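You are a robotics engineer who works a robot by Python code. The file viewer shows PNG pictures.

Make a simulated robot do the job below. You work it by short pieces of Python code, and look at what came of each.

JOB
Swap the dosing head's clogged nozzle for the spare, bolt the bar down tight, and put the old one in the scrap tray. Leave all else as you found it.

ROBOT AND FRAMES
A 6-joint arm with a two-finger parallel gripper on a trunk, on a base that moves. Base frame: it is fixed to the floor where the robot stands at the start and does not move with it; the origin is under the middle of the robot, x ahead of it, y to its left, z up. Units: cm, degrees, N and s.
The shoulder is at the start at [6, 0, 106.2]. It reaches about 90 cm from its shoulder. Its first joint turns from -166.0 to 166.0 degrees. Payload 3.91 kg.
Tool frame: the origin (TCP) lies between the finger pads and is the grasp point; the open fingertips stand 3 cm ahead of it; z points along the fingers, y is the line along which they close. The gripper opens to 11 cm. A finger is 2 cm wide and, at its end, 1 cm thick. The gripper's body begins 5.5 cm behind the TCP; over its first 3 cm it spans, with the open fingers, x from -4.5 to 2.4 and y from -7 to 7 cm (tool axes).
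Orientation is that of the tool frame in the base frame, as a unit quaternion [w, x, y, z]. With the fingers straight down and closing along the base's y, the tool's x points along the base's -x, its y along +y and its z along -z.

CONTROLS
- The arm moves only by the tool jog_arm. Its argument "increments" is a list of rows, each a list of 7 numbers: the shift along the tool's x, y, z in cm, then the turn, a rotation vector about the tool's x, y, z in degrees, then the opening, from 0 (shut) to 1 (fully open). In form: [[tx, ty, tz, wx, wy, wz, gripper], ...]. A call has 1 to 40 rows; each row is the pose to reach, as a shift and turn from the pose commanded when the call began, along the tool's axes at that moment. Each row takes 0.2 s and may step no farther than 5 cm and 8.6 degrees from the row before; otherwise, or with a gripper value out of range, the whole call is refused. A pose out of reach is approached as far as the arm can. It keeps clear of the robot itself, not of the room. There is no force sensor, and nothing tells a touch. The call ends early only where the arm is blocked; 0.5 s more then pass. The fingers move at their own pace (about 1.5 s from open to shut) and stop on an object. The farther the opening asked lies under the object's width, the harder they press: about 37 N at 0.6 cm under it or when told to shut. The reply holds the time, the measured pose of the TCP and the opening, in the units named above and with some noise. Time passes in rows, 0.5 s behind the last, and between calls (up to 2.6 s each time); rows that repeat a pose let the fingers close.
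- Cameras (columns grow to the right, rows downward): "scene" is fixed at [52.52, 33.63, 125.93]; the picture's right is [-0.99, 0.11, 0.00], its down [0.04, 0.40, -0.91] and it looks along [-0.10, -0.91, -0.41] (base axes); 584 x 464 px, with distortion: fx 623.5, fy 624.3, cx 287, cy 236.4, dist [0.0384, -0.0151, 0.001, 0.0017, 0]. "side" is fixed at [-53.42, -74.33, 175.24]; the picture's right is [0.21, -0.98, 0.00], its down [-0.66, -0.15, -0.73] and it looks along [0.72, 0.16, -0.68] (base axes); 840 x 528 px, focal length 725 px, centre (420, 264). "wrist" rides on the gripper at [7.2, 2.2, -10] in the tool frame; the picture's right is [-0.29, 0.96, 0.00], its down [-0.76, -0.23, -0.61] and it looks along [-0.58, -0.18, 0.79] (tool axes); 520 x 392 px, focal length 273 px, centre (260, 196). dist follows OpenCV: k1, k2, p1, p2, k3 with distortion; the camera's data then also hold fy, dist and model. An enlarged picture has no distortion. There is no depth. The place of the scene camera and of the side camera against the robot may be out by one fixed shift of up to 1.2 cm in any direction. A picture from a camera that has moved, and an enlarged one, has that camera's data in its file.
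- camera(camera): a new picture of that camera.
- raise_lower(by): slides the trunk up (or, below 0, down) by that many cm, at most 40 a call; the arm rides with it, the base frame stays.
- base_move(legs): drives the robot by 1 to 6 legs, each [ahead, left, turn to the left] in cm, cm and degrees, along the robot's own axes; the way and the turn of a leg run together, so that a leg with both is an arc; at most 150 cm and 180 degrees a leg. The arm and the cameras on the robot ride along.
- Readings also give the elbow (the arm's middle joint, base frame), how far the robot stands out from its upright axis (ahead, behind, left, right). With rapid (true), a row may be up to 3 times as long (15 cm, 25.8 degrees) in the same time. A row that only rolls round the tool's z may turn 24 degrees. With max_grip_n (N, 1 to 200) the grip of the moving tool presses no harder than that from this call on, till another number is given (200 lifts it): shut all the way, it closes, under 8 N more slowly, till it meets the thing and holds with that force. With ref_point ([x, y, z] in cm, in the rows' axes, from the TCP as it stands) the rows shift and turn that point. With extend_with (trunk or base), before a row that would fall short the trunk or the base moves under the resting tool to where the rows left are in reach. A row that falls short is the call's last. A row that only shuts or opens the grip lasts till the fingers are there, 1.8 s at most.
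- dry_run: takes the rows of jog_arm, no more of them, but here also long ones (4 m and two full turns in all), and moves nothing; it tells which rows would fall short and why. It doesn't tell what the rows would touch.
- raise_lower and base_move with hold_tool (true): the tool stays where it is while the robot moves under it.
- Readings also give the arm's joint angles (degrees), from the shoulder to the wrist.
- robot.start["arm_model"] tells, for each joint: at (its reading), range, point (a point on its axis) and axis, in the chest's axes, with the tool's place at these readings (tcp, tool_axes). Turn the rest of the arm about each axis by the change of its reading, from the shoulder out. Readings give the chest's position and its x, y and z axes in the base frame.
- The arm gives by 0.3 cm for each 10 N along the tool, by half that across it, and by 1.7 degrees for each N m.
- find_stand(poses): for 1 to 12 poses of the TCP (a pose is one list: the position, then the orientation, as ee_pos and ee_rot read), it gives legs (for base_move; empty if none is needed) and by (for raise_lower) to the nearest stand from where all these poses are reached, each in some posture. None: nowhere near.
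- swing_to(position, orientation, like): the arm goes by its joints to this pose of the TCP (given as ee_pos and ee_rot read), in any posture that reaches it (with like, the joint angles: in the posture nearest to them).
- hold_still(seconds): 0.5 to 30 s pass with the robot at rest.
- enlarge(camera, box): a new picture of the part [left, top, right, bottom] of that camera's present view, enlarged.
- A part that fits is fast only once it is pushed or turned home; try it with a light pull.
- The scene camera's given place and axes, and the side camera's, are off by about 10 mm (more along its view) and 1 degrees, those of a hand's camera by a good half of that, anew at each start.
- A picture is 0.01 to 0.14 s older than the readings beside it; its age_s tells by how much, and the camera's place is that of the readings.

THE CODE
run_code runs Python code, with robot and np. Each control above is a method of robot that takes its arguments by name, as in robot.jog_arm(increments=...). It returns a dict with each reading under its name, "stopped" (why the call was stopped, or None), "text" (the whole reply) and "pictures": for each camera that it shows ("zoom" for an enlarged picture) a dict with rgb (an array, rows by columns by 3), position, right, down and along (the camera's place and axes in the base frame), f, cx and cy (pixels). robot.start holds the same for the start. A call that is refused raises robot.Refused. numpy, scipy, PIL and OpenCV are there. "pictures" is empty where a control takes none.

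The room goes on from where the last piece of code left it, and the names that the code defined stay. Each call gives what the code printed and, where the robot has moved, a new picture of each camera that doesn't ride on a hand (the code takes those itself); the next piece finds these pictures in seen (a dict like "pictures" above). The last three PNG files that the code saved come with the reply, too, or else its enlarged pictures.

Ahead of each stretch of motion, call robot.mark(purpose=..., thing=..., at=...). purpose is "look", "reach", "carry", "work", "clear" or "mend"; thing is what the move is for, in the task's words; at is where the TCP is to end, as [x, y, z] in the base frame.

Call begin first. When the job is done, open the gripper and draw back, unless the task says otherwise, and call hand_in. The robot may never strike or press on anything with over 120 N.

Request:
begin()

```text
The code runs in /workdir/runs/start0.
clock: 0.0
ee_pos: [15.58, -39.45, 97.23]
ee_rot: [0.0, 0.0, 1.0, 0.0]
grip_width: 11.03
joint angles: [76.2, 28.8, 0.0, 96.3, 0.0, 54.8, -76.2]
elbow: [9.87, -14.7, 139.6]
trunk travel left (down, up): [-50.2, 8.8]
robot x, y, heading: [0.37, 0.12, 0.3]
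stands out: [29.6, 29.6, 29.6, 46.5]
chest position: [0.02, -0.08, 106.16]
chest axes: [[1.0, 0.0, 0.0001], [0.0, 1.0, 0.0005], [-0.0001, -0.0005, 1.0]]
at 0 s; pictures: scene, side
```

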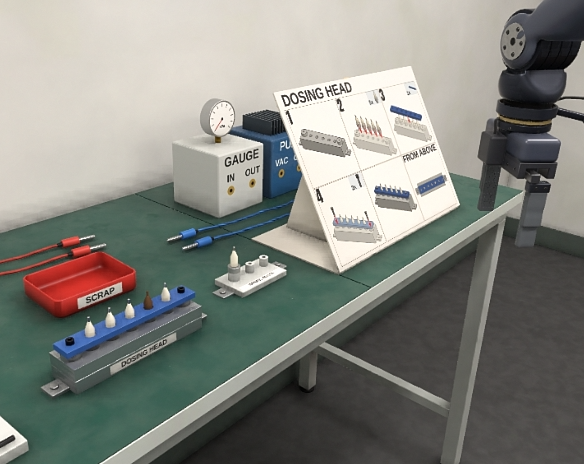

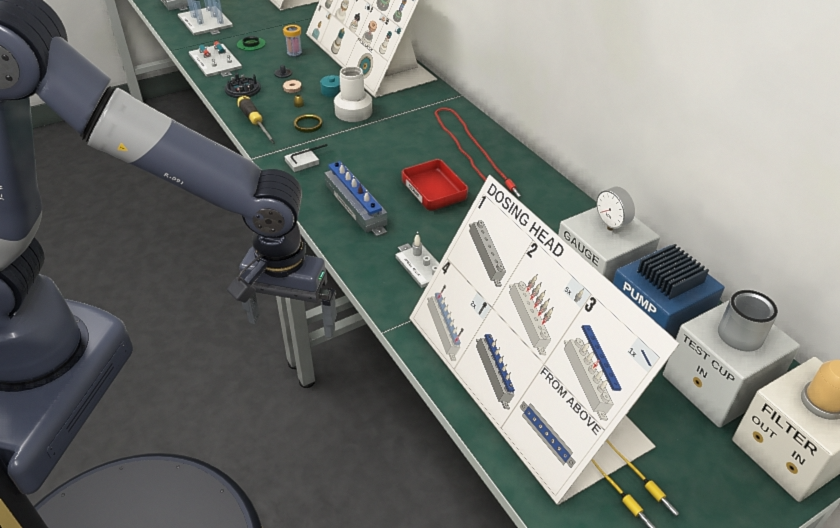

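```python
from PIL import Image
import json
print({k:v for k,v in robot.start.items() if k not in('pictures',)})
for k,p in robot.start['pictures'].items():
    print(k,{a:b for a,b in p.items() if a!='rgb'})
def save(p,name):
    Image.fromarray(p['rgb']).save(name)
r=robot.enlarge(camera='scene',box=[270,60,470,280]);save(r['pictures']['zoom'],'a.png');print(r['pictures']['zoom']['rgb'].shape)
r=robot.enlarge(camera='scene',box=[30,260,230,410]);save(r['pictures']['zoom'],'b.png')
r=robot.enlarge(camera='side',box=[400,170,690,510]);save(r['pictures']['zoom'],'c.png')
```

```text
{'stopped': None, 'text': 'clock: 0.0\nee_pos: [15.58, -39.45, 97.23]\nee_rot: [0.0, 0.0, 1.0, 0.0]\ngrip_width: 11.03\njoint angles: [76.2, 28.8, 0.0, 96.3, 0.0, 54.8, -76.2]\nelbow: [9.87, -14.7, 139.6]\ntrunk travel left (down, up): [-50.2, 8.8]\nrobot x, y, heading: [0.37, 0.12, 0.3]\nstands out: [29.6, 29.6, 29.6, 46.5]\nchest position: [0.02, -0.08, 106.16]\nchest axes: [[1.0, 0.0, 0.0001], [0.0, 1.0, 0.0005], [-0.0001, -0.0005, 1.0]]', 'clock': 0.0, 'ee_pos': [15.58, -39.45, 97.23], 'ee_rot': [0.0, 0.0, 1.0, 0.0], 'grip_width': 11.03, 'joint angles': [76.2, 28.8, 0.0, 96.3, 0.0, 54.8, -76.2], 'elbow': [9.87, -14.7, 139.6], 'trunk travel left (down, up)': [-50.2, 8.8], 'robot x, y, heading': [0.37, 0.12, 0.3], 'stands out': [29.6, 29.6, 29.6, 46.5], 'chest position': [0.02, -0.08, 106.16], 'chest axes': [[1.0, 0.0, 0.0001], [0.0, 1.0, 0.0005], [-0.0001, -0.0005, 1.0]], 'arm_model': {'at': [76.18, 28.84, 0.0, 96.32, 0.0, 54.84, -76.19], 'range': [[-164.0, 164.0], [-84.0, 118.0], [0.0, 0.0], [2.0, 152.0], [-164.0, 164.0], [-115.0, 115.0], [-172.0, 172.0]], 'point': [[6.01, 0.04, -16.55], [6.01, 0.05, 0.02], [7.26, -5.06, 9.58], [9.57, -14.44, 33.35], [11.26, -21.3, 24.71], [15.72, -39.44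, 11.56], [15.72, -39.45, 4.56]], 'axis': [[-0.0001, -0.0005, -1.0], [0.9711, 0.2388, -0.0002], [0.0, 0.0, 0.0], [0.9711, 0.2388, -0.0002], [0.1952, -0.7941, -0.5756], [0.9711, 0.2388, -0.0002], [-0.0001, -0.0004, -1.0]], 'slides': [False, False, False, False, False, False, False], 'tcp': [15.72, -39.45, -8.94], 'tool_axes': [[-1.0, -0.0001, 0.0001], [-0.0001, 1.0, -0.0004], [-0.0001, -0.0004, -1.0]]}}
scene {'position': array([ 52.52,  33.63, 125.93]), 'right': array([-0.9944,  0.1054,  0.    ]), 'down': array([ 0.0429,  0.4045, -0.9135]), 'along': array([-0.0963, -0.9085, -0.4067]), 'f': 623.5, 'cx': 287.0, 'cy': 236.4, 'fy': 624.3, 'dist': array([ 0.0384, -0.0151,  0.001 ,  0.0017,  0.    ]), 'model': 'radial', 'age_s': 0.097}
wrist {'position': array([  8.57, -37.36, 107.19]), 'right': array([2.901e-01, 9.570e-01, 5.000e-04]), 'down': array([ 0.7601, -0.2308,  0.6074]), 'along': array([ 0.5814, -0.1758, -0.7943]), 'f': 272.8, 'cx': 260.0, 'cy': 196.0, 'age_s': 0.07}
side {'position': array([-53.42, -74.33, 175.24]), 'right': array([ 0.2143, -0.9768,  0.    ]), 'down': array([-0.6641, -0.1457, -0.7333]), 'along': array([ 0.7163,  0.1571, -0.6799]), 'f': 725.3, 'cx': 420.0, 'cy': 264.0, 'age_s': 0.078}
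(462, 584, 3)
at 0 s; pictures: a.png, b.png, c.png
```

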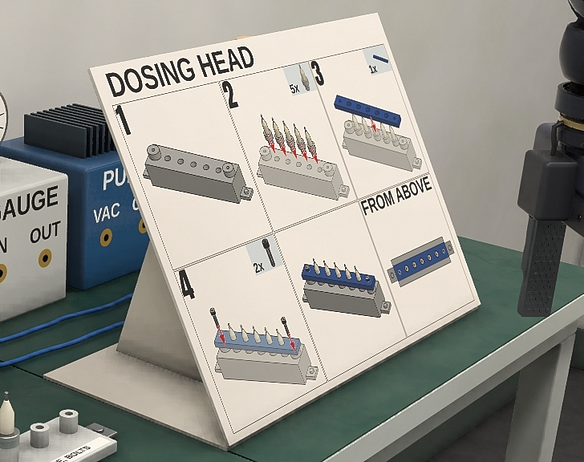

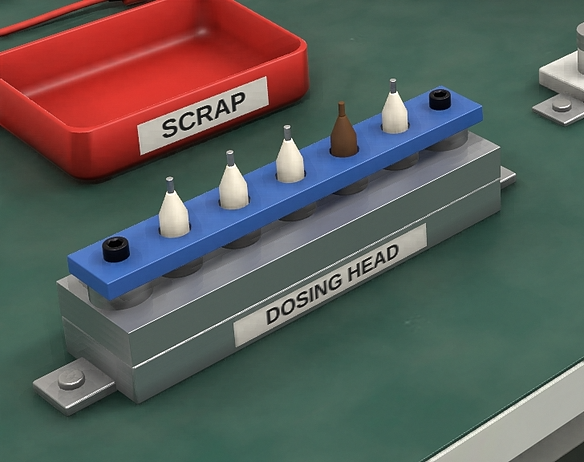

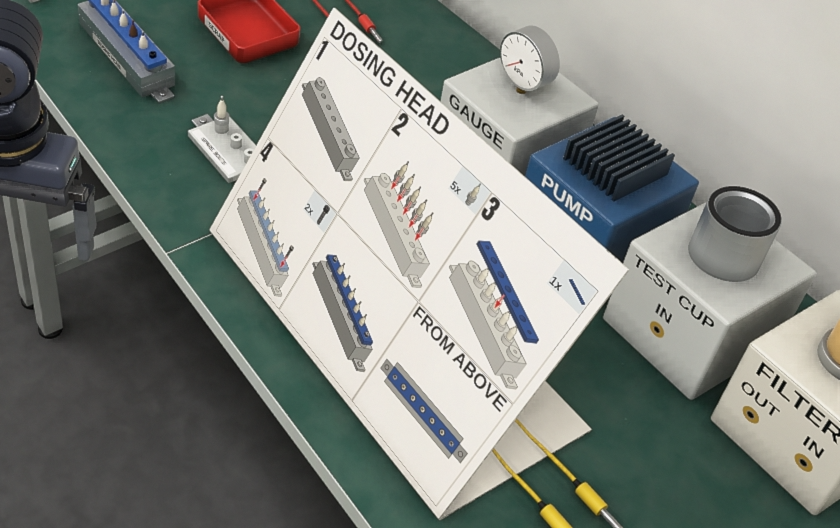

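```python
r=robot.enlarge(camera='scene',box=[200,235,300,315]);save(r['pictures']['zoom'],'a.png')
r=robot.enlarge(camera='side',box=[270,130,410,240]);save(r['pictures']['zoom'],'b.png')
r=robot.enlarge(camera='side',box=[275,135,335,180]);save(r['pictures']['zoom'],'c.png')
print({a:b for a,b in r['pictures']['zoom'].items() if a!='rgb'})
```

```text
{'position': array([-53.42, -74.33, 175.24]), 'right': array([ 0.2143, -0.9768,  0.    ]), 'down': array([-0.6641, -0.1457, -0.7333]), 'along': array([ 0.7163,  0.1571, -0.6799]), 'f': 8510.6, 'cx': 1769.3, 'cy': 1513.6, 'age_s': 0.078}
at 0 s; pictures: a.png, b.png, c.png
```

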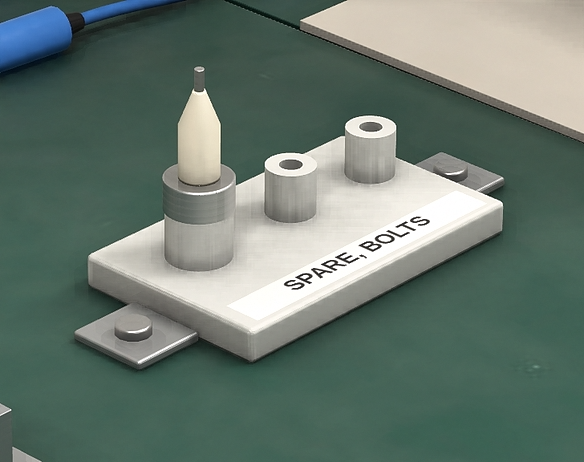

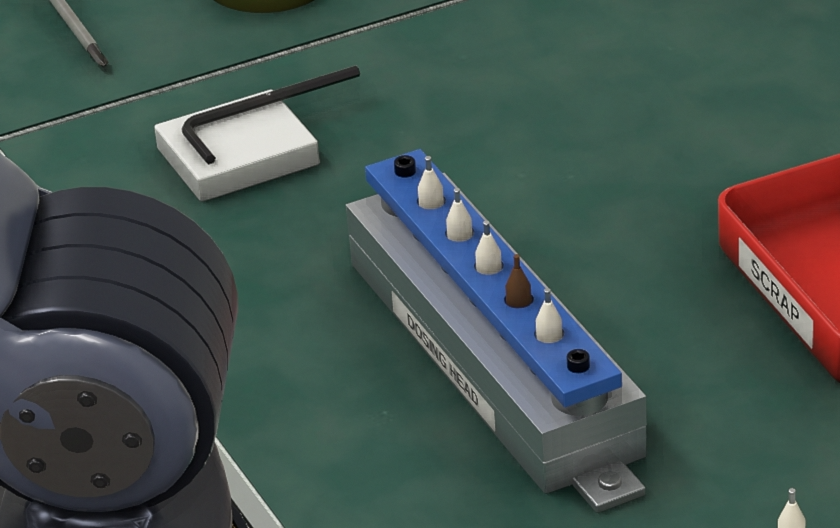

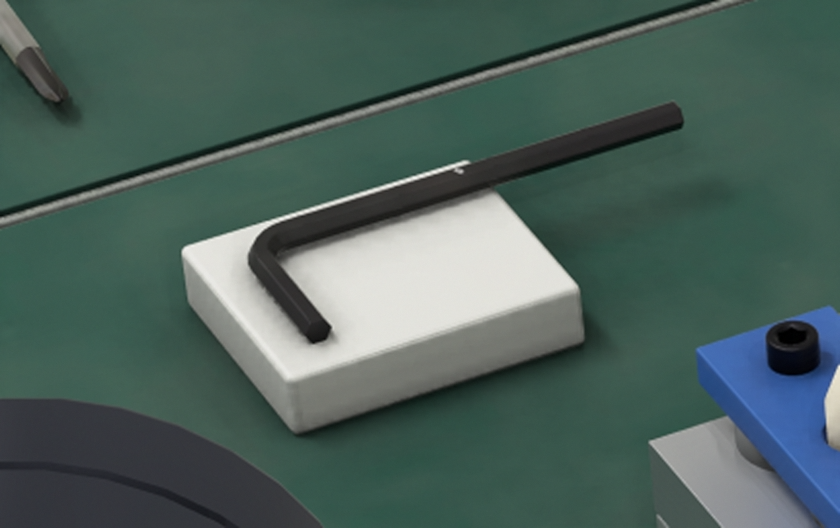

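```python
r=robot.enlarge(camera='scene',box=[335,80,435,160]);save(r['pictures']['zoom'],'a.png')
r=robot.enlarge(camera='scene',box=[315,165,425,255]);save(r['pictures']['zoom'],'b.png')
r=robot.camera(camera='wrist');save(r['pictures']['wrist'],'c.png')
```

```text
at 0 s; pictures: a.png, b.png, c.png
```

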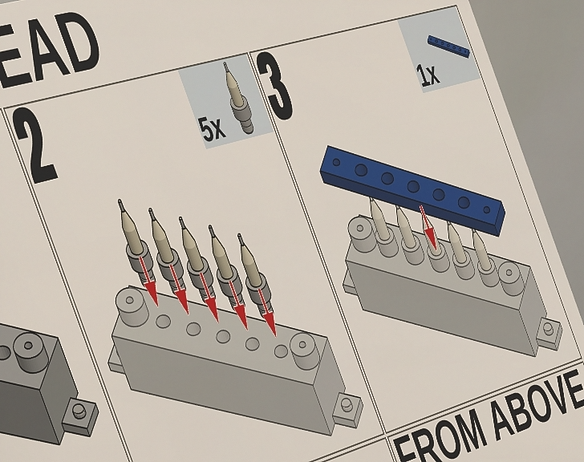

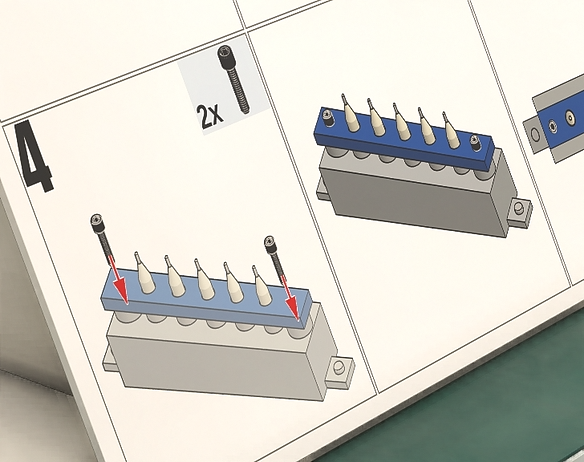

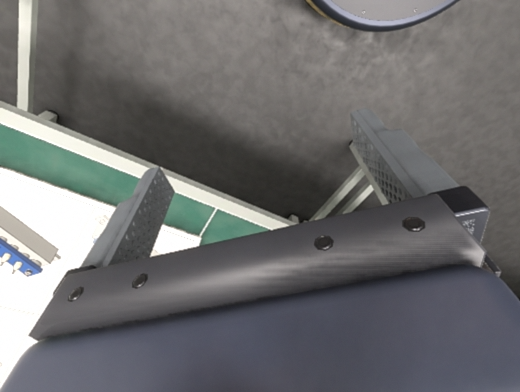

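```python
import cv2
from scipy.spatial.transform import Rotation as Rot
def ray(p,u,v):
    if 'dist' in p and p.get('dist') is not None and np.any(p['dist']):
        K=np.array([[p['f'],0,p['cx']],[0,p.get('fy',p['f']),p['cy']],[0,0,1.]])
        x,y=cv2.undistortPoints(np.array([[[u,v]]],float),K,np.array(p['dist'],float))[0,0]
    else:
        x=(u-p['cx'])/p['f'];y=(v-p['cy'])/p.get('fy',p['f'])
    d=p['along']+x*p['right']+y*p['down']
    return np.array(p['position'],float),d/np.linalg.norm(d)
def proj(p,X):
    d=np.array(X,float)-p['position']
    x=d@p['right']/(d@p['along']);y=d@p['down']/(d@p['along'])
    if 'dist' in p and p.get('dist') is not None and np.any(p['dist']):
        k1,k2,p1,p2,k3=p['dist'];r2=x*x+y*y;q=1+k1*r2+k2*r2*r2+k3*r2**3
        x,y=x*q+2*p1*x*y+p2*(r2+2*x*x),y*q+p1*(r2+2*y*y)+2*p2*x*y
    return np.array([p['cx']+p['f']*x,p['cy']+p.get('fy',p['f'])*y])
def tri(rays):
    A=np.zeros((3,3));b=np.zeros(3)
    for o,d in rays:
        M=np.eye(3)-np.outer(d,d);A+=M;b+=M@o
    X=np.linalg.solve(A,b)
    return X,[float(np.linalg.norm((np.eye(3)-np.outer(d,d))@(X-o))) for o,d in rays]
def onz(p,u,v,z):
    o,d=ray(p,u,v);return o+d*(z-o[2])/d[2]
np.set_printoptions(precision=3,suppress=True)
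def zoom(cam,box,name=None):
    p=robot.enlarge(camera=cam,box=box)['pictures']['zoom']
    if name: save(p,name)
    return p
S_head=zoom('scene',[30,260,230,410])
S_sp=zoom('scene',[200,235,300,315])
D_head=zoom('side',[270,130,410,240])
D_sp=zoom('side',[380,220,460,290],'a.png')
pts={'b1':((116,243),(404,160)),'n1':((169,178),(428,157)),'n2':((229,151),(457,188)),'n3':((287,126),(486,221)),'n4':((341,102),(516,254)),'n5':((393,79),(547,290)),'b2':((439,94),(578,355))}
for k,(a,b) in pts.items():
    print(k,*tri([ray(S_head,*a),ray(D_head,*b)]))
print('spare',*tri([ray(S_sp,199,68),ray(D_head,792,490)]))
S_g=zoom('scene',[450,110,584,260],'b.png')
D_g=zoom('side',[215,220,355,350],'c.png')
```

```text
b1 [ 70.234 -29.172  85.256] [1.0213862623876924, 1.0213862623876968]
n1 [ 68.32  -31.004  86.99 ] [1.0140084041872885, 1.0140084041872717]
n2 [ 66.286 -32.942  86.995] [0.9882396852993778, 0.9882396852994195]
n3 [ 64.205 -34.865  86.97 ] [0.9690236641123802, 0.969023664112403]
n4 [ 62.168 -36.789  86.957] [0.9517798068320225, 0.9517798068320191]
n5 [ 60.087 -38.75   86.904] [0.9675642285685053, 0.9675642285684977]
b2 [ 58.284 -40.525  85.092] [0.9630140191223778, 0.9630140191223939]
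spare [ 50.863 -51.411  85.751] [0.9503953870171646, 0.9503953870171545]
at 0 s; pictures: a.png, b.png, c.png
```

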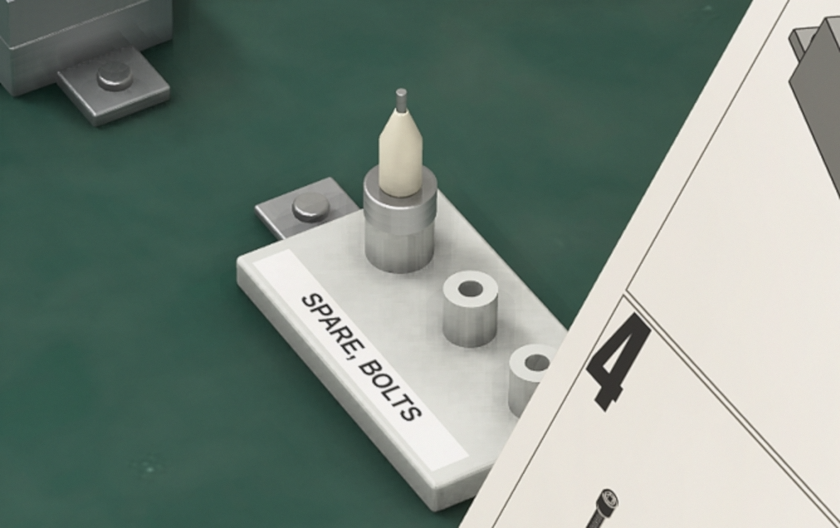

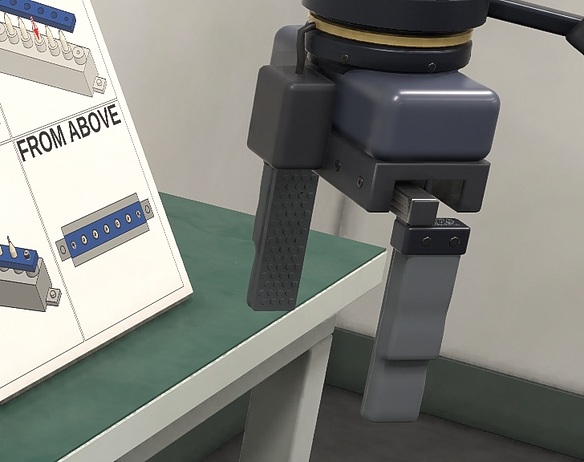

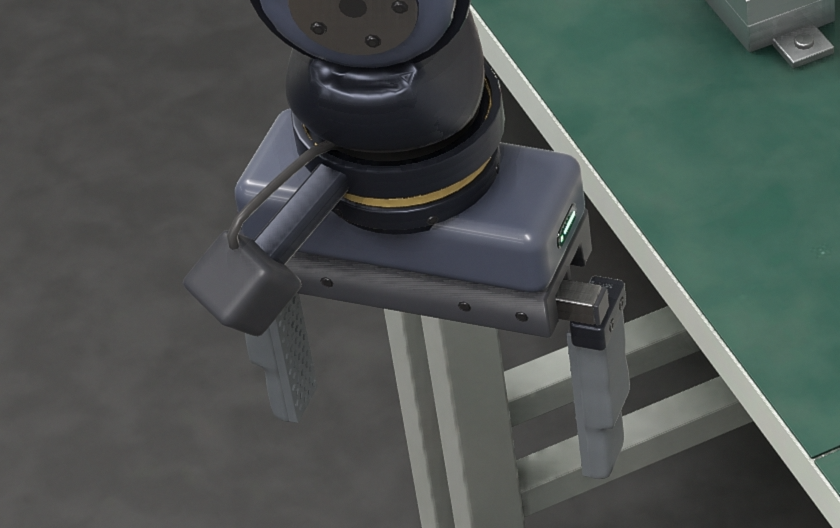

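```python
for i in range(4):
    r=robot.camera(camera='scene'); print({k:v for k,v in r.items() if k not in('pictures','text')})
S0=robot.start['pictures']['scene'];D0=robot.start['pictures']['side']
S_key=zoom('scene',[0,385,100,464],'a.png')
D_key=zoom('side',[275,135,335,180])
D_key2=zoom('side',[283,146,307,168],'b.png')
S_b=zoom('scene',[45,310,125,380],'c.png')
```

```text
{'stopped': None, 'taken': ''}
{'stopped': None, 'taken': ''}
{'stopped': None, 'taken': ''}
{'stopped': None, 'taken': ''}
at 0 s; pictures: a.png, b.png, c.png
```

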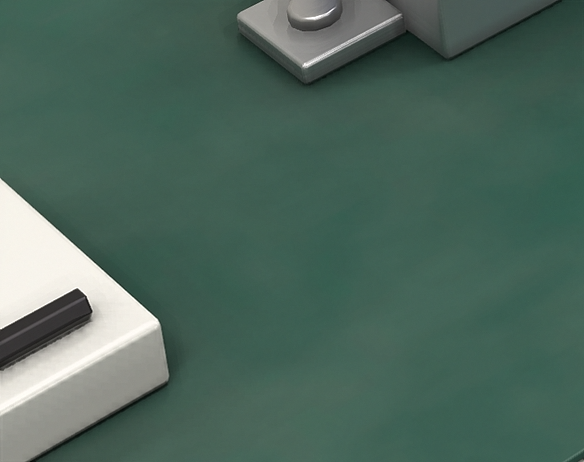

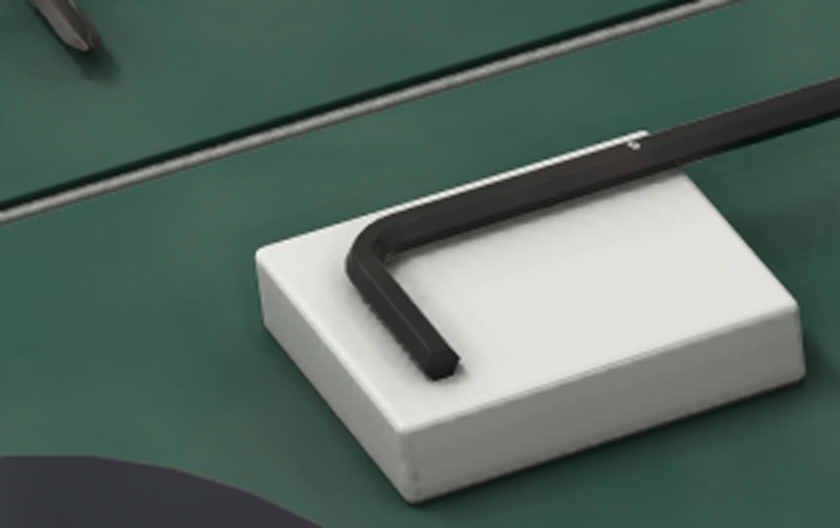

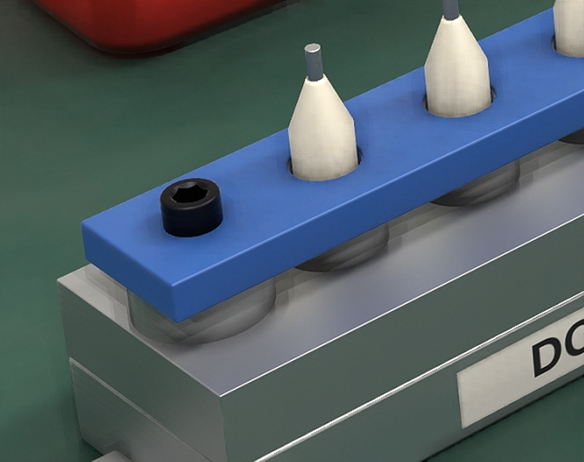

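```python
from scipy.optimize import least_squares
def Rq(q): return Rot.from_quat([q[1],q[2],q[3],q[0]]).as_matrix()
def qR(R):
    q=Rot.from_matrix(R).as_quat();return [float(q[3]),float(q[0]),float(q[1]),float(q[2])]
CAL={'scene':np.zeros(6),'side':np.zeros(6),'wrist':np.zeros(6)}
def cor(p,cam,c=None):
    c=CAL[cam] if c is None else c
    A=np.array([p['right'],p['down'],p['along']],float).T
    U,_,Vt=np.linalg.svd(A);A=U@Vt
    B=A@Rot.from_rotvec(np.radians(c[3:])).as_matrix()
    q={k:v for k,v in p.items() if k!='rgb'}
    q['position']=np.array(p['position'],float)+A@c[:3];q['right'],q['down'],q['along']=B.T
    return q
OBS=[]  # (cam,pic,name or xyz,(u,v),sigma px)
for k,(a,b) in pts.items():
    OBS+= [('scene',S_head,k,a,1),('side',D_head,k,b,1)]
OBS+=[('scene',S_sp,'sp',(199,68),1.5),('side',D_sp,'sp',(402,92),1.5),
('scene',S_sp,'h1',(291,164),1.5),('side',D_sp,'h1',(470,288),1.5),
('scene',S_sp,'h2',(371,126),1.5),('side',D_sp,'h2',(537,362),1.5),
('scene',S_sp,'sc',(133,322),1.5),('side',D_sp,'sc',(311,204),1.5),
('scene',S_key,'kb1',(160,320),2),('side',D_key,'kb1',(295,379),2),
('scene',S_key,'kb0',(169,381),2),('side',D_key,'kb0',(299,434),2),
('scene',S_key,'ks',(85,303),3),('side',D_key,'ks',(318,331),3),
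('scene',S_head,'hc1',(128,333),1.5),('side',D_head,'hc1',(346,205),1.5),
('scene',S_head,'hc2',(501,147),1.5),('side',D_head,'hc2',(543,433),1.5),
('scene',S0,'c1',(273,84),1),('side',D0,'c1',(488,175),1),
('scene',S0,'c2',(410,65),1),('side',D0,'c2',(678,341),1),
('scene',S0,'c3',(339,273),1),('side',D0,'c3',(410,318),1),
('scene',S0,'c4',(459,205),1),('side',D0,'c4',(558,503),1)]
t=np.array([15.58,-39.45,97.23])
OBS+=[('scene',S_g,t+[1,-5.5,-3],(248,309),3),('scene',S_g,t+[-1,-5.5,-3],(297,312),3),
('scene',S_g,t+[1,6.5,-3],(361,421),3),('scene',S_g,t+[-1,6.5,-3],(417,423),3),
('side',D_g,t+[-1,6.5,-3],(276,420),3),('side',D_g,t+[-1,5.5,-3],(298,423),3),
('side',D_g,t+[-1,-5.5,-3],(583,476),3),('side',D_g,t+[-1,-6.5,-3],(606,479),3)]
P={}
def bundle(extra=None,verbose=False):
    names=sorted({o[2] for o in OBS if isinstance(o[2],str)})
    for n in names:
        if n not in P:
            P[n]=tri([ray(cor(o[1],o[0]),*o[3]) for o in OBS if isinstance(o[2],str) and o[2]==n])[0]
    x0=np.concatenate([CAL['scene'],CAL['side'],CAL['wrist']]+[P[n] for n in names])
    def f(x):
        C={'scene':x[:6],'side':x[6:12],'wrist':x[12:18]};Q=dict(zip(names,x[18:].reshape(-1,3)))
        cache={};res=[]
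        for cam,p,n,uv,s in OBS:
            if id(p) not in cache: cache[id(p)]=cor(p,cam,C[cam])
            res+=list((proj(cache[id(p)],Q[n] if isinstance(n,str) else n)-uv)/s)
        res+=list(x[:12]/np.array([1.2,1.2,1.5,1,1,1]*2))+list(x[12:18]/np.array([.5,.5,.7,.6,.6,.6]))
        if extra: res+=list(extra(Q))
        return np.array(res)
    s=least_squares(f,x0,loss='soft_l1',f_scale=2)
    x=s.x;CAL['scene'],CAL['side'],CAL['wrist']=x[:6],x[6:12],x[12:18]
    P.update(dict(zip(names,x[18:].reshape(-1,3))))
    r=s.fun[:2*len(OBS)].reshape(-1,2)
    print('rms',np.sqrt((r**2).mean()),CAL)
    for o,e in zip(OBS,r):
        if verbose or np.abs(e).max()>2.5: print(o[0],o[2],o[3],e*o[4])
def lev(Q):
    return [(Q['b1'][2]-Q['b2'][2])/.02,(Q['n1'][2]-Q['n5'][2])/.02,(Q['hc1'][2]-Q['hc2'][2])/.03,(Q['c1'][2]-Q['c2'][2])/.1,(Q['c3'][2]-Q['c4'][2])/.1,(Q['c3'][2]-Q['kb0'][2])/.3]+list((Q['kb1']-Q['kb0'])[:2]/.03)
bundle(lev)
for k,v in P.items(): print(k,v)
zt=P['kb0'][2]
Dk=cor(D_key,'side');Sc=cor(S0,'scene');Dc=cor(D0,'side')
print('key long end',onz(Dk,678,115,P['ks'][2]),'bend',onz(Dk,255,243,P['ks'][2]))
print('block',[onz(Dk,*uv,P['kb1'][2]) for uv in[(183,250),(467,161),(580,286)]])
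print('edge',onz(Sc,103,462,zt),onz(Sc,522,191,zt),onz(Dc,252,160,zt),onz(Dc,383,333,zt))
print('tray',[onz(Sc,*uv,zt+2.5) for uv in[(23,275),(98,251),(137,272),(57,303)]])
```

```text
rms 0.7242655270905022 {'scene': array([ 0.111,  0.149,  0.898,  0.161,  0.546, -1.53 ]), 'side': array([-0.382, -0.954, -0.06 ,  0.139,  0.162, -1.044]), 'wrist': array([ 0., -0., -0., -0., -0., -0.])}
scene c1 (273, 84) [0.777 5.446]
b1 [ 69.305 -28.729  85.879]
b2 [ 57.633 -40.081  85.876]
c1 [ 43.802 -64.077 107.143]
c2 [ 13.918 -93.005 107.082]
c3 [ 33.835 -53.524  80.5  ]
c4 [  3.693 -82.596  80.509]
h1 [ 47.917 -53.386  82.62 ]
h2 [ 45.629 -55.614  82.621]
hc1 [ 68.55  -26.094  83.563]
hc2 [ 54.962 -39.237  83.565]
kb0 [ 71.528 -17.8    80.194]
kb1 [ 71.524 -17.817  81.48 ]
ks [ 72.7   -17.917  81.825]
n1 [ 67.473 -30.534  87.616]
n2 [ 65.49  -32.472  87.639]
n3 [ 63.459 -34.395  87.637]
n4 [ 61.47  -36.321  87.648]
n5 [ 59.437 -38.286  87.616]
sc [ 52.156 -48.209  80.777]
sp [ 50.399 -50.981  86.6  ]
key long end [ 81.415 -22.231  81.825] bend [ 75.167 -15.718  81.825]
block [array([ 75.067, -14.241,  81.48 ]), array([ 79.337, -18.54 ,  81.48 ]), array([ 75.797, -22.083,  81.48 ])]
edge [ 64.037 -15.626  80.194] [-13.897 -91.412  80.194] [73.569 -6.705 80.194] [ 29.525 -49.658  80.194]
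tray [array([ 80.781, -51.067,  82.694]), array([ 71.571, -58.766,  82.694]), array([ 64.701, -51.174,  82.694]), array([ 74.165, -42.622,  82.694])]
at 0 s; pictures: none, as the robot has not moved
```

```python
AM=robot.start['arm_model'];JI=[0,1,3,4,5,6]
def fk(q,chest):
    R=np.eye(3);p=np.zeros(3)
    for i in JI:
        a=np.array(AM['axis'][i]);a/=np.linalg.norm(a);o=np.array(AM['point'][i])
        Ri=Rot.from_rotvec(a*np.radians(q[i]-AM['at'][i])).as_matrix()
        p=p+R@(o-Ri@o);R=R@Ri
    return chest+p+R@np.array(AM['tcp']),R@np.array(AM['tool_axes']).T
def ik(p,R,q0,chest):
    def f(x):
        q=np.array(q0,float);q[JI]=x;pp,RR=fk(q,chest)
        return np.r_[pp-p,np.degrees(Rot.from_matrix(RR@R.T).as_rotvec())*.3]
    s=least_squares(f,np.array(q0,float)[JI]);q=np.array(q0,float);q[JI]=s.x
    return q,float(np.linalg.norm(s.fun))
tv=P['b1']-P['b2'];tv[2]=0;tv/=np.linalg.norm(tv);up=np.array([0,0,1.]);nv=np.cross(tv,up)
print(tv,nv,np.degrees(np.arctan2(tv[1],tv[0])))
def W(n,t,z): return n*nv+t*tv+z*up
def NT(X): return np.array([X@nv,X@tv,X[2]])
def Rz(a): return Rot.from_rotvec([0,0,np.radians(a)]).as_matrix()
def Rax(ax,a): return Rot.from_rotvec(np.array(ax,float)/np.linalg.norm(ax)*np.radians(a)).as_matrix()
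R0=np.array([-nv,tv,-up]).T   # hand down, camera toward the robot
def Rh(yaw=0,roll=0): return Rz(yaw)@Rax(nv,roll)@R0
print(np.linalg.det(R0),Rh(0,-30)[:,2]@tv)
ch=np.array([26.5,-1.9,106.16]);q=np.array(AM['at'])
for nm,p,R in [('key',W(70,44,84),Rh(0,-30)),('ins0',W(75,27.5,90),Rh(0,60)),('ins55',W(74,33,90),Rh(55,60)),('b1',W(75,29.7,91),Rh(0)),('b1',W(63,29.7,91),Rh(160)),('b2',W(75,13.4,91),Rh(0)),('sp',W(71.7,.6,87),Rh(0)),('h2',W(71.7,-6,87),Rh(0)),('tray',W(85,17,86),Rh(0))]:
    print(nm,*ik(p,R,[46,28,0,96,0,54,0],ch))
for k in P: print(k,NT(P[k]))
```

```text
[0.717 0.697 0.   ] [ 0.697 -0.717  0.   ] 44.20553490219372
1.0 -0.49999999999999994
key [ 10.767  64.183   0.     63.612 -25.429  72.291  47.202] 1.1855080713890428e-12
ins0 [ 59.309  61.847   0.     72.834  59.417  78.035 -45.026] 4.090108073393188e-14
ins55 [ 45.075  78.231   0.     35.556  34.318 116.229 -53.462] 1.3556324495159711e-11
b1 [37.223 48.427  0.    75.141  0.03  56.438  8.55 ] 1.517548297075757e-09
b1 [  34.633   35.113    0.     100.689    0.037   44.204 -148.869] 1.6203372396597623e-12
b2 [55.379 48.618  0.    74.784  0.024 56.613 -9.602] 2.2758337483494227e-09
sp [ 69.966  53.398   0.     74.03    0.017  52.591 -24.186] 4.412771073719557e-13
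h2 [ 76.214  57.074   0.     66.318   0.013  56.628 -30.431] 7.063898654562695e-11
tray [50.489 66.282  0.    49.026  0.024 64.705 -4.709] 9.519649943444672e-13
b1 [68.916 29.65  85.879]
b2 [68.916 13.368 85.876]
c1 [ 76.473 -13.278 107.143]
c2 [ 76.374 -54.87  107.082]
c3 [ 61.96  -13.064  80.5  ]
c4 [ 61.783 -54.941  80.509]
h1 [71.679 -2.874 82.62 ]
h2 [71.68  -6.067 82.621]
hc1 [66.5   30.946 83.563]
hc2 [66.448 12.042 83.565]
kb0 [62.631 38.864 80.194]
kb1 [62.641 38.849 81.48 ]
ks [63.532 39.622 81.825]
n1 [68.933 27.078 87.616]
n2 [68.939 24.306 87.639]
n3 [68.902 21.508 87.637]
n4 [68.896 18.74  87.648]
n5 [68.887 15.912 87.616]
sc [70.923  3.775 80.777]
sp [71.685  0.582 86.6  ]
at 0 s; pictures: none, as the robot has not moved
```

```python
robot.mark(purpose='reach',thing='hex key',at=[42.1,-41.0,97.2])
r=robot.base_move(legs=[[26.5,-1.5,0]])
print(r['text'])
w=robot.camera(camera='wrist')['pictures']['wrist'];save(w,'a.png');print({a:b for a,b in w.items() if a!='rgb'})
for i in range(3):
    w=robot.camera(camera='wrist')['pictures']['wrist'];print(w['position'],w['along'])
```

```text
clock: 1.9
ee_pos: [42.28, -40.98, 97.25]
ee_rot: [-0.001, -0.002, 1.0, 0.001]
grip_width: 11.03
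joint angles: [76.2, 28.9, 0.0, 96.3, 0.0, 54.9, -76.2]
elbow: [36.22, -15.91, 139.21]
trunk travel left (down, up): [-50.2, 8.8]
robot x, y, heading: [26.59, -1.89, 0.2]
stands out: [29.6, 29.6, 29.6, 46.6]
chest position: [26.52, -1.65, 106.28]
chest axes: [[1.0, 0.0041, 0.0005], [-0.0041, 1.0, 0.0005], [-0.0005, -0.0005, 1.0]]
{'position': array([ 35.16, -38.69, 107.05]), 'right': array([0.285, 0.958, 0.001]), 'down': array([ 0.76 , -0.227,  0.609]), 'along': array([ 0.584, -0.173, -0.793]), 'f': 272.8, 'cx': 260.0, 'cy': 196.0, 'age_s': 0.072}
[ 35.16 -38.69 107.05] [ 0.584 -0.173 -0.793]
[ 35.16 -38.69 107.05] [ 0.584 -0.173 -0.793]
[ 35.16 -38.69 107.05] [ 0.584 -0.173 -0.793]
at 2 s; pictures: scene, side, a.png
```

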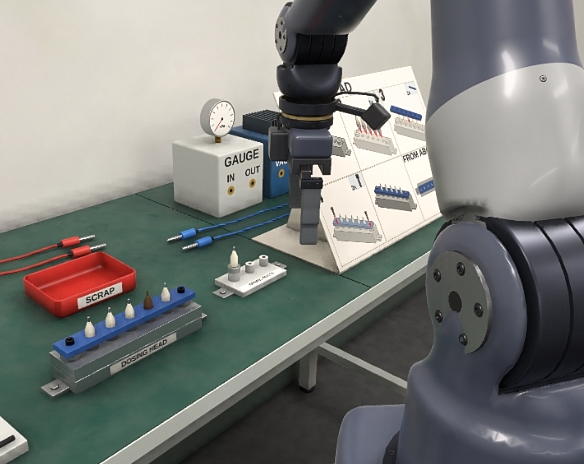

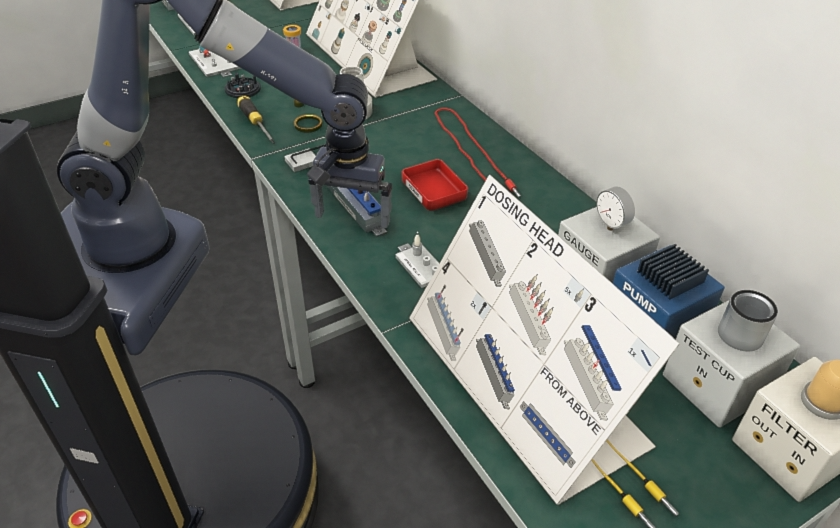

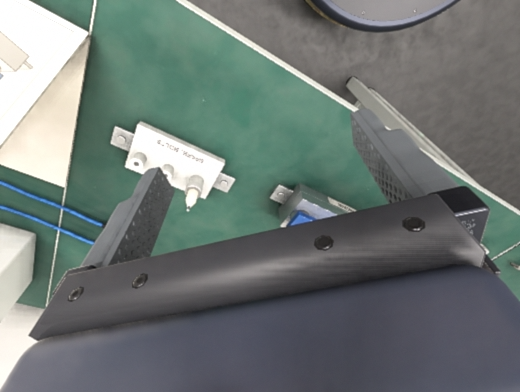

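```python
for i in range(3):
    r=robot.hold_still(seconds=0.5)
    w=robot.camera(camera='wrist')['pictures']['wrist']
    print(r['ee_pos'],r['ee_rot'],r['grip_width'],r['joint angles'],r['chest position'],w['position'],w['along'].tolist(),w['right'].tolist())
W0=zoom('wrist',[100,105,320,235],'a.png');print({a:b for a,b in W0.items() if a!='rgb'})
Sg1=zoom('scene',[260,160,360,255],'b.png')
Dg1=zoom('side',[300,160,410,245],'c.png')
```

```text
[42.42, -40.98, 97.14] [-0.001, -0.002, 1.0, 0.001] 11.03 [76.2, 28.9, 0.0, 96.3, 0.0, 54.8, -76.2] [26.57, -1.65, 106.28] [ 35.41 -38.75 107.22] [0.5828, -0.1718, -0.7943] [0.2845, 0.9587, 0.0015]
[42.41, -40.98, 97.14] [-0.001, -0.002, 1.0, 0.001] 11.03 [76.2, 28.9, 0.0, 96.3, 0.0, 54.8, -76.2] [26.57, -1.64, 106.28] [ 35.41 -38.75 107.22] [0.5828, -0.1718, -0.7943] [0.2845, 0.9587, 0.0015]
[42.41, -40.98, 97.14] [-0.001, -0.002, 1.0, 0.001] 11.03 [76.2, 28.9, 0.0, 96.3, 0.0, 54.8, -76.2] [26.56, -1.64, 106.28] [ 35.4  -38.75 107.22] [0.5828, -0.1718, -0.7943] [0.2845, 0.9587, 0.0015]
{'position': array([ 35.4 , -38.75, 107.22]), 'right': array([0.284, 0.959, 0.002]), 'down': array([ 0.761, -0.227,  0.608]), 'along': array([ 0.583, -0.172, -0.794]), 'f': 644.7, 'cx': 378.2, 'cy': 257.5, 'age_s': 0.098}
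at 3 s; pictures: scene, side, a.png, b.png, c.png
```

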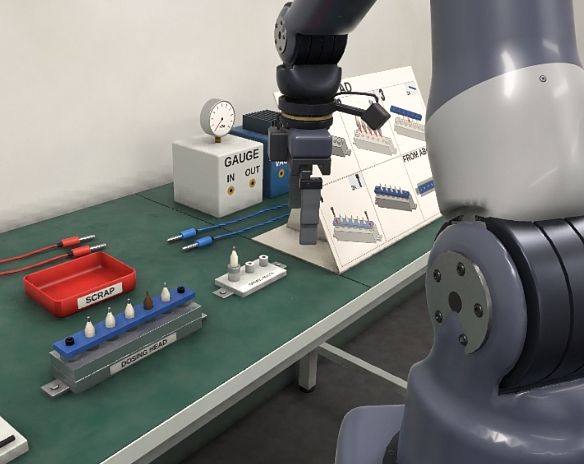

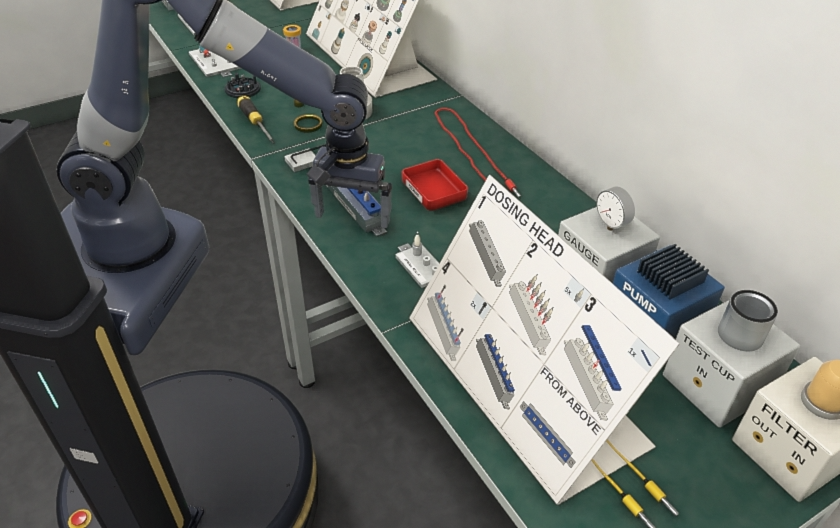

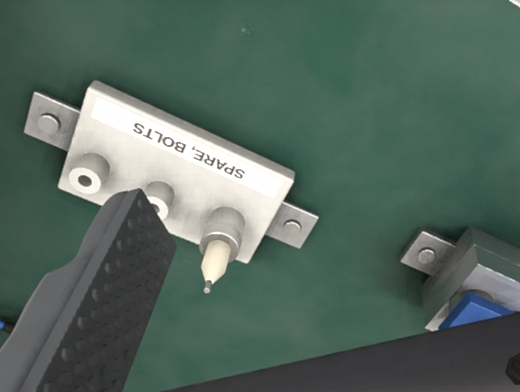

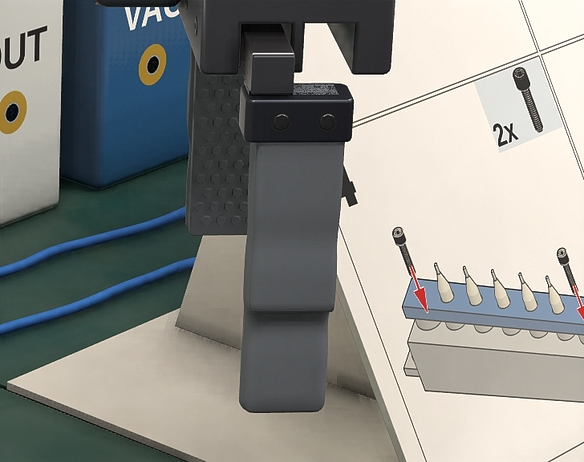

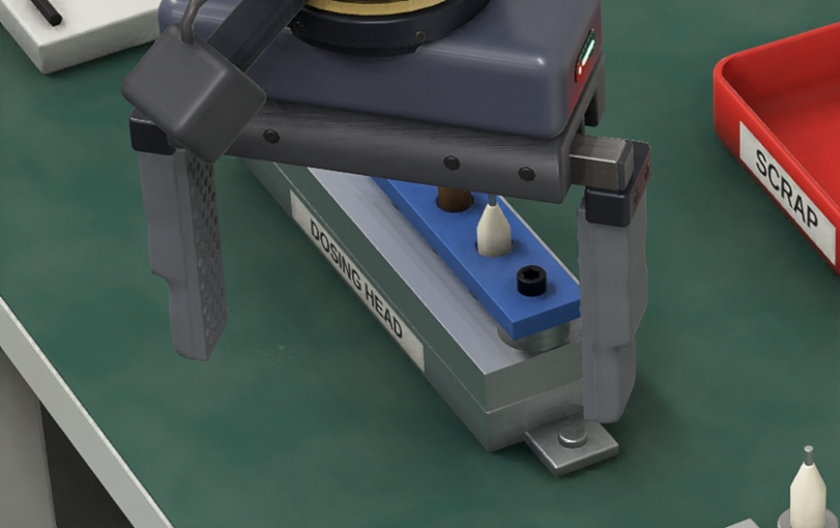

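```python
class St: pass
G=St();G.p=np.array([42.38,-40.98,97.2]);G.R=Rq([-0.0003,-0.002,1.0,0.0003]);G.g=1.0;G.log=[]
def rv(R): return np.degrees(Rot.from_matrix(R).as_rotvec())
def interp(wps,v=4.0,w=8.0,ref=None):
    ref=np.zeros(3) if ref is None else np.array(ref,float)
    out=[];p,R,g=G.p,G.R,G.g
    for wp in wps:
        p1=p if wp[0] is None else np.array(wp[0],float);R1=R if wp[1] is None else wp[1];g1=g if len(wp)<3 or wp[2] is None else wp[2]
        vv=wp[3] if len(wp)>3 else v
        d=rv(R.T@R1);a0=p+R@ref;a1=p1+R1@ref
        n=max(1,int(np.ceil(max(np.linalg.norm(a1-a0)/vv,np.linalg.norm(p1-p)/4.5,np.linalg.norm(d)/w)-1e-6)))
        for i in range(1,n+1):
            s=i/n;Ri=R@Rot.from_rotvec(np.radians(d*s)).as_matrix()
            out.append((a0+(a1-a0)*s-Ri@ref,Ri,g+(g1-g)*s))
        p,R,g=p1,R1,g1
    return out
def rows_of(poses): return [list(map(float,np.r_[G.R.T@(p-G.p),rv(G.R.T@R),np.clip(g,0,1)])) for p,R,g in poses]
def report(r):
    ep=np.array(r['ee_pos']);eR=Rq(r['ee_rot']);G.r=r;G.log.append((G.p.copy(),G.R.copy(),ep,eR,r['joint angles'],r['grip_width']))
    print('t',r['clock'],'cmd',NT(G.p),'err',NT(ep-G.p),'rot',NT(rv(eR@G.R.T)),'w',r['grip_width'],'q',r['joint angles'],'STOP '+str(r['stopped']) if r['stopped'] else '')
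def run(poses,**kw):
    for i in range(0,len(poses),40):
        ch=poses[i:i+40]
        r=robot.jog_arm(increments=rows_of(ch),**kw)
        G.p,G.R,G.g=ch[-1][0].copy(),ch[-1][1].copy(),ch[-1][2]
        report(r)
        if r['stopped']: print(r['text']);raise RuntimeError('stopped')
    return r
def go(wps,v=4.0,w=8.0,ref=None,**kw): return run(interp(wps,v,w,ref),**kw)
def mark(purpose,thing,at): robot.mark(purpose=purpose,thing=thing,at=[round(float(x),2) for x in at])
def wrist(name=None):
    p=robot.camera(camera='wrist')['pictures']['wrist']
    if name: save(p,name)
    return p
def zoomat(cam,X,half,name=None,base=None):
    base=base or {'scene':S0,'side':D0}.get(cam) or wrist()
    c=proj(cor(base,cam),X);H,Wd=base['rgb'].shape[:2];hy=half*H/Wd
    c=np.clip(c,[half,hy],[Wd-half,H-hy])
    return zoom(cam,[float(c[0]-half),float(c[1]-hy),float(c[0]+half),float(c[1]+hy)],name)
mark('reach','hex key',W(70,45,84))
r=go([(W(69,11,94),Rh(15),1.0)])
print(r['text']);print(list(r['pictures']))
W1=wrist('a.png');print(NT(W1['position']),G.R.T@(W1['position']-G.p))
W1b=zoomat('wrist',P['b2'],45,'b.png')
W1s=zoomat('wrist',P['h1'],70,'c.png')
```

```text
t 5.3 cmd [69. 11. 94.] err [-0.02   0.097  0.05 ] rot [0.099 0.058 0.053] w 11.03 q [60.0, 39.4, 0.0, 85.6, 0.1, 55.2, -29.1] 
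clock: 5.3
ee_pos: [56.05, -41.71, 94.05]
ee_rot: [0.0, 0.265, 0.964, 0.001]
grip_width: 11.03
joint angles: [60.0, 39.4, 0.0, 85.6, 0.1, 55.2, -29.1]
elbow: [43.01, -19.3, 136.4]
joints allow a turn about the tool's z of: [200.0, -140.0]
trunk travel left (down, up): [-50.2, 8.8]
robot x, y, heading: [26.59, -1.88, 0.2]
stands out: [34.8, 29.6, 29.6, 46.9]
chest position: [26.59, -1.62, 106.17]
chest axes: [[1.0, 0.0041, -0.0003], [-0.0041, 1.0, 0.0005], [0.0003, -0.0005, 1.0]]
[]
[ 61.493  11.446 103.91 ] [ 7.136  2.374 -9.91 ]
at 5 s; pictures: scene, side, a.png, b.png, c.png
```

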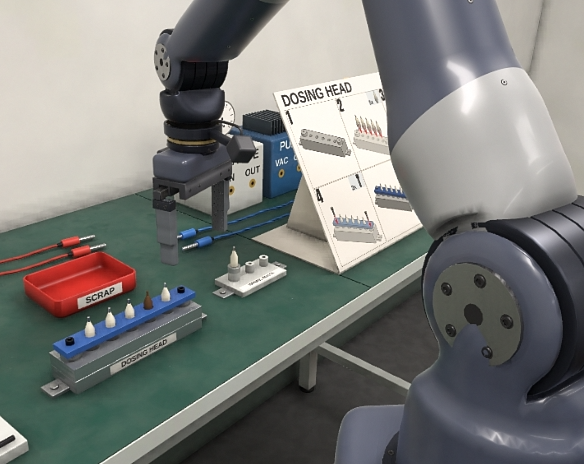

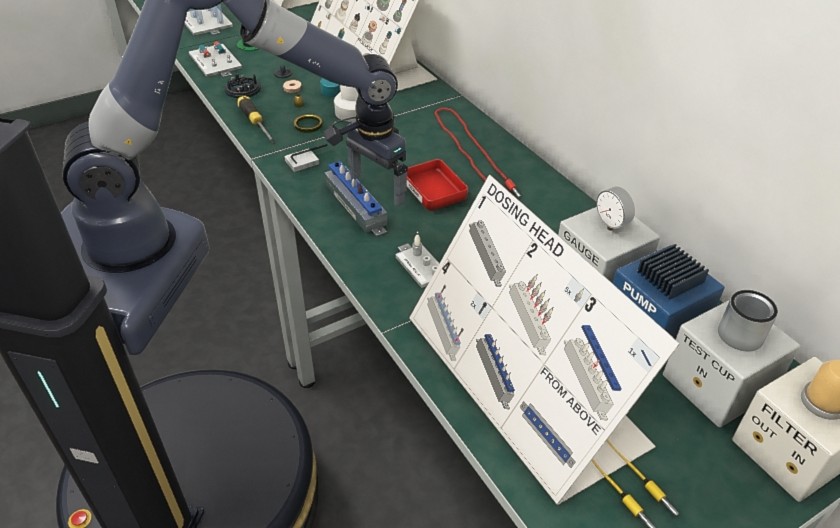

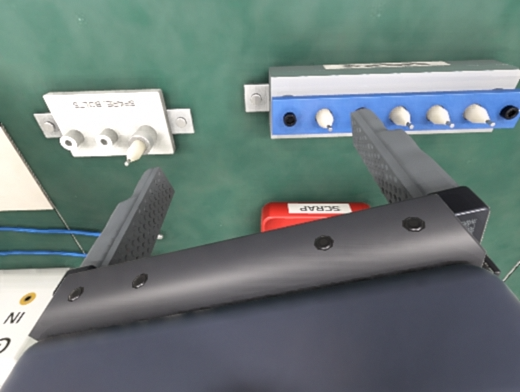

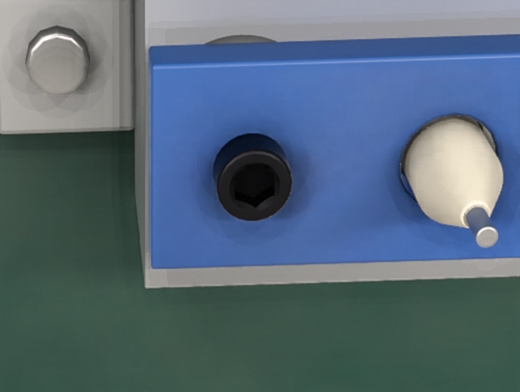

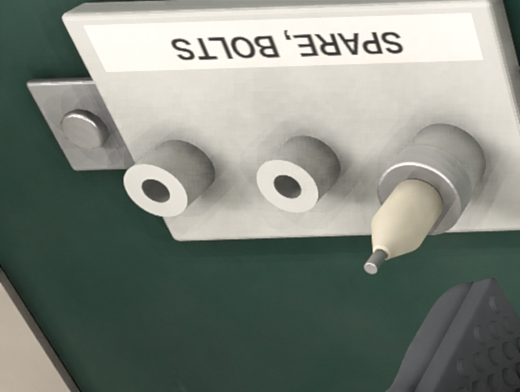

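```python
T1=(G.p.copy(),G.R.copy())
W1n=zoom('wrist',[380,70,520,175],'a.png')
Sg2=zoom('scene',[145,190,245,270],'b.png')
Dg2=zoom('side',[330,135,440,215],'c.png')
```

```text
at 5 s; pictures: a.png, b.png, c.png
```

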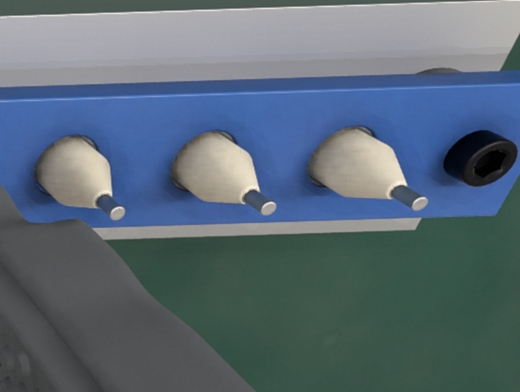

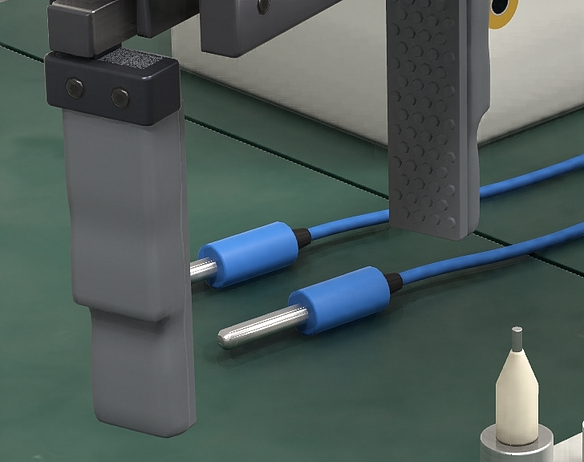

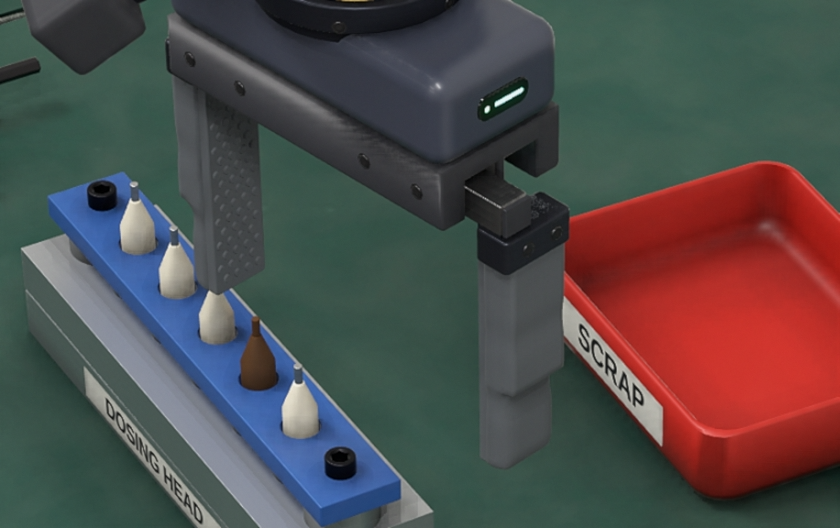

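```python
r=go([(W(71.5,29,93),Rh(0),0.75)])
T2=(G.p.copy(),G.R.copy())
W2=wrist('a.png');print(NT(W2['position']),G.R.T@(W2['position']-G.p))
W2b=zoomat('wrist',P['b1'],44,'b.png')
W2n=zoomat('wrist',P['n4'],90,'c.png')
```

```text
t 7.0 cmd [71.5 29.  93. ] err [-0.124  0.008 -0.2  ] rot [-0.    -0.     0.149] w 8.19 q [38.1, 42.3, 0.0, 82.9, 0.0, 54.8, 7.9] 
[ 64.153  31.22  102.75 ] [ 7.347  2.22  -9.75 ]
at 7 s; pictures: scene, side, a.png, b.png, c.png
```

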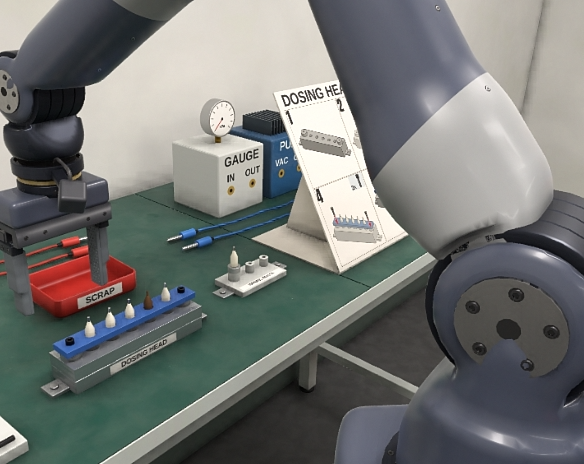

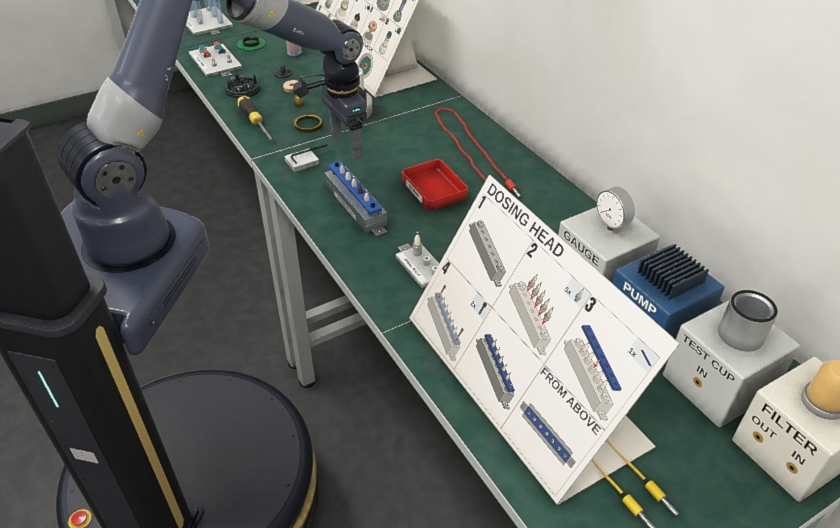

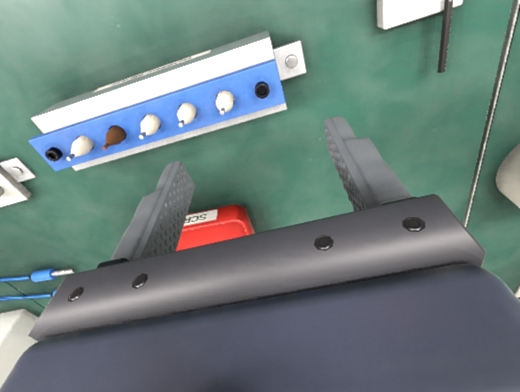

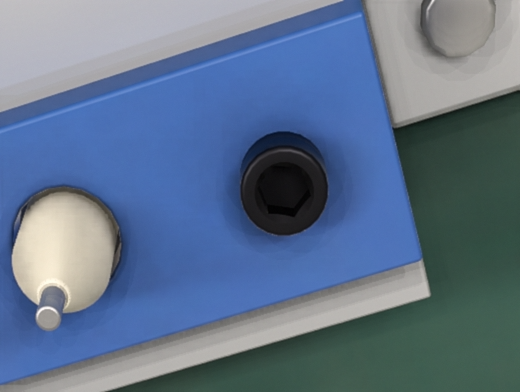

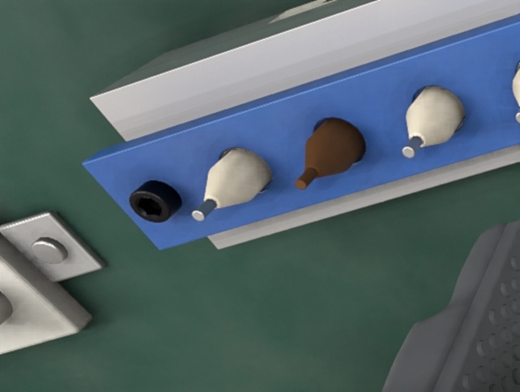

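```python
W2f1=zoom('wrist',[135,145,222,210],'a.png')
W2f2=zoom('wrist',[300,105,387,170],'b.png')
Sg3=zoom('scene',[0,240,125,340],'c.png')
Dg3=zoom('side',[300,80,410,165])
W2k=zoom('wrist',[365,0,485,90])
```

```text
at 7 s; pictures: a.png, b.png, c.png
```

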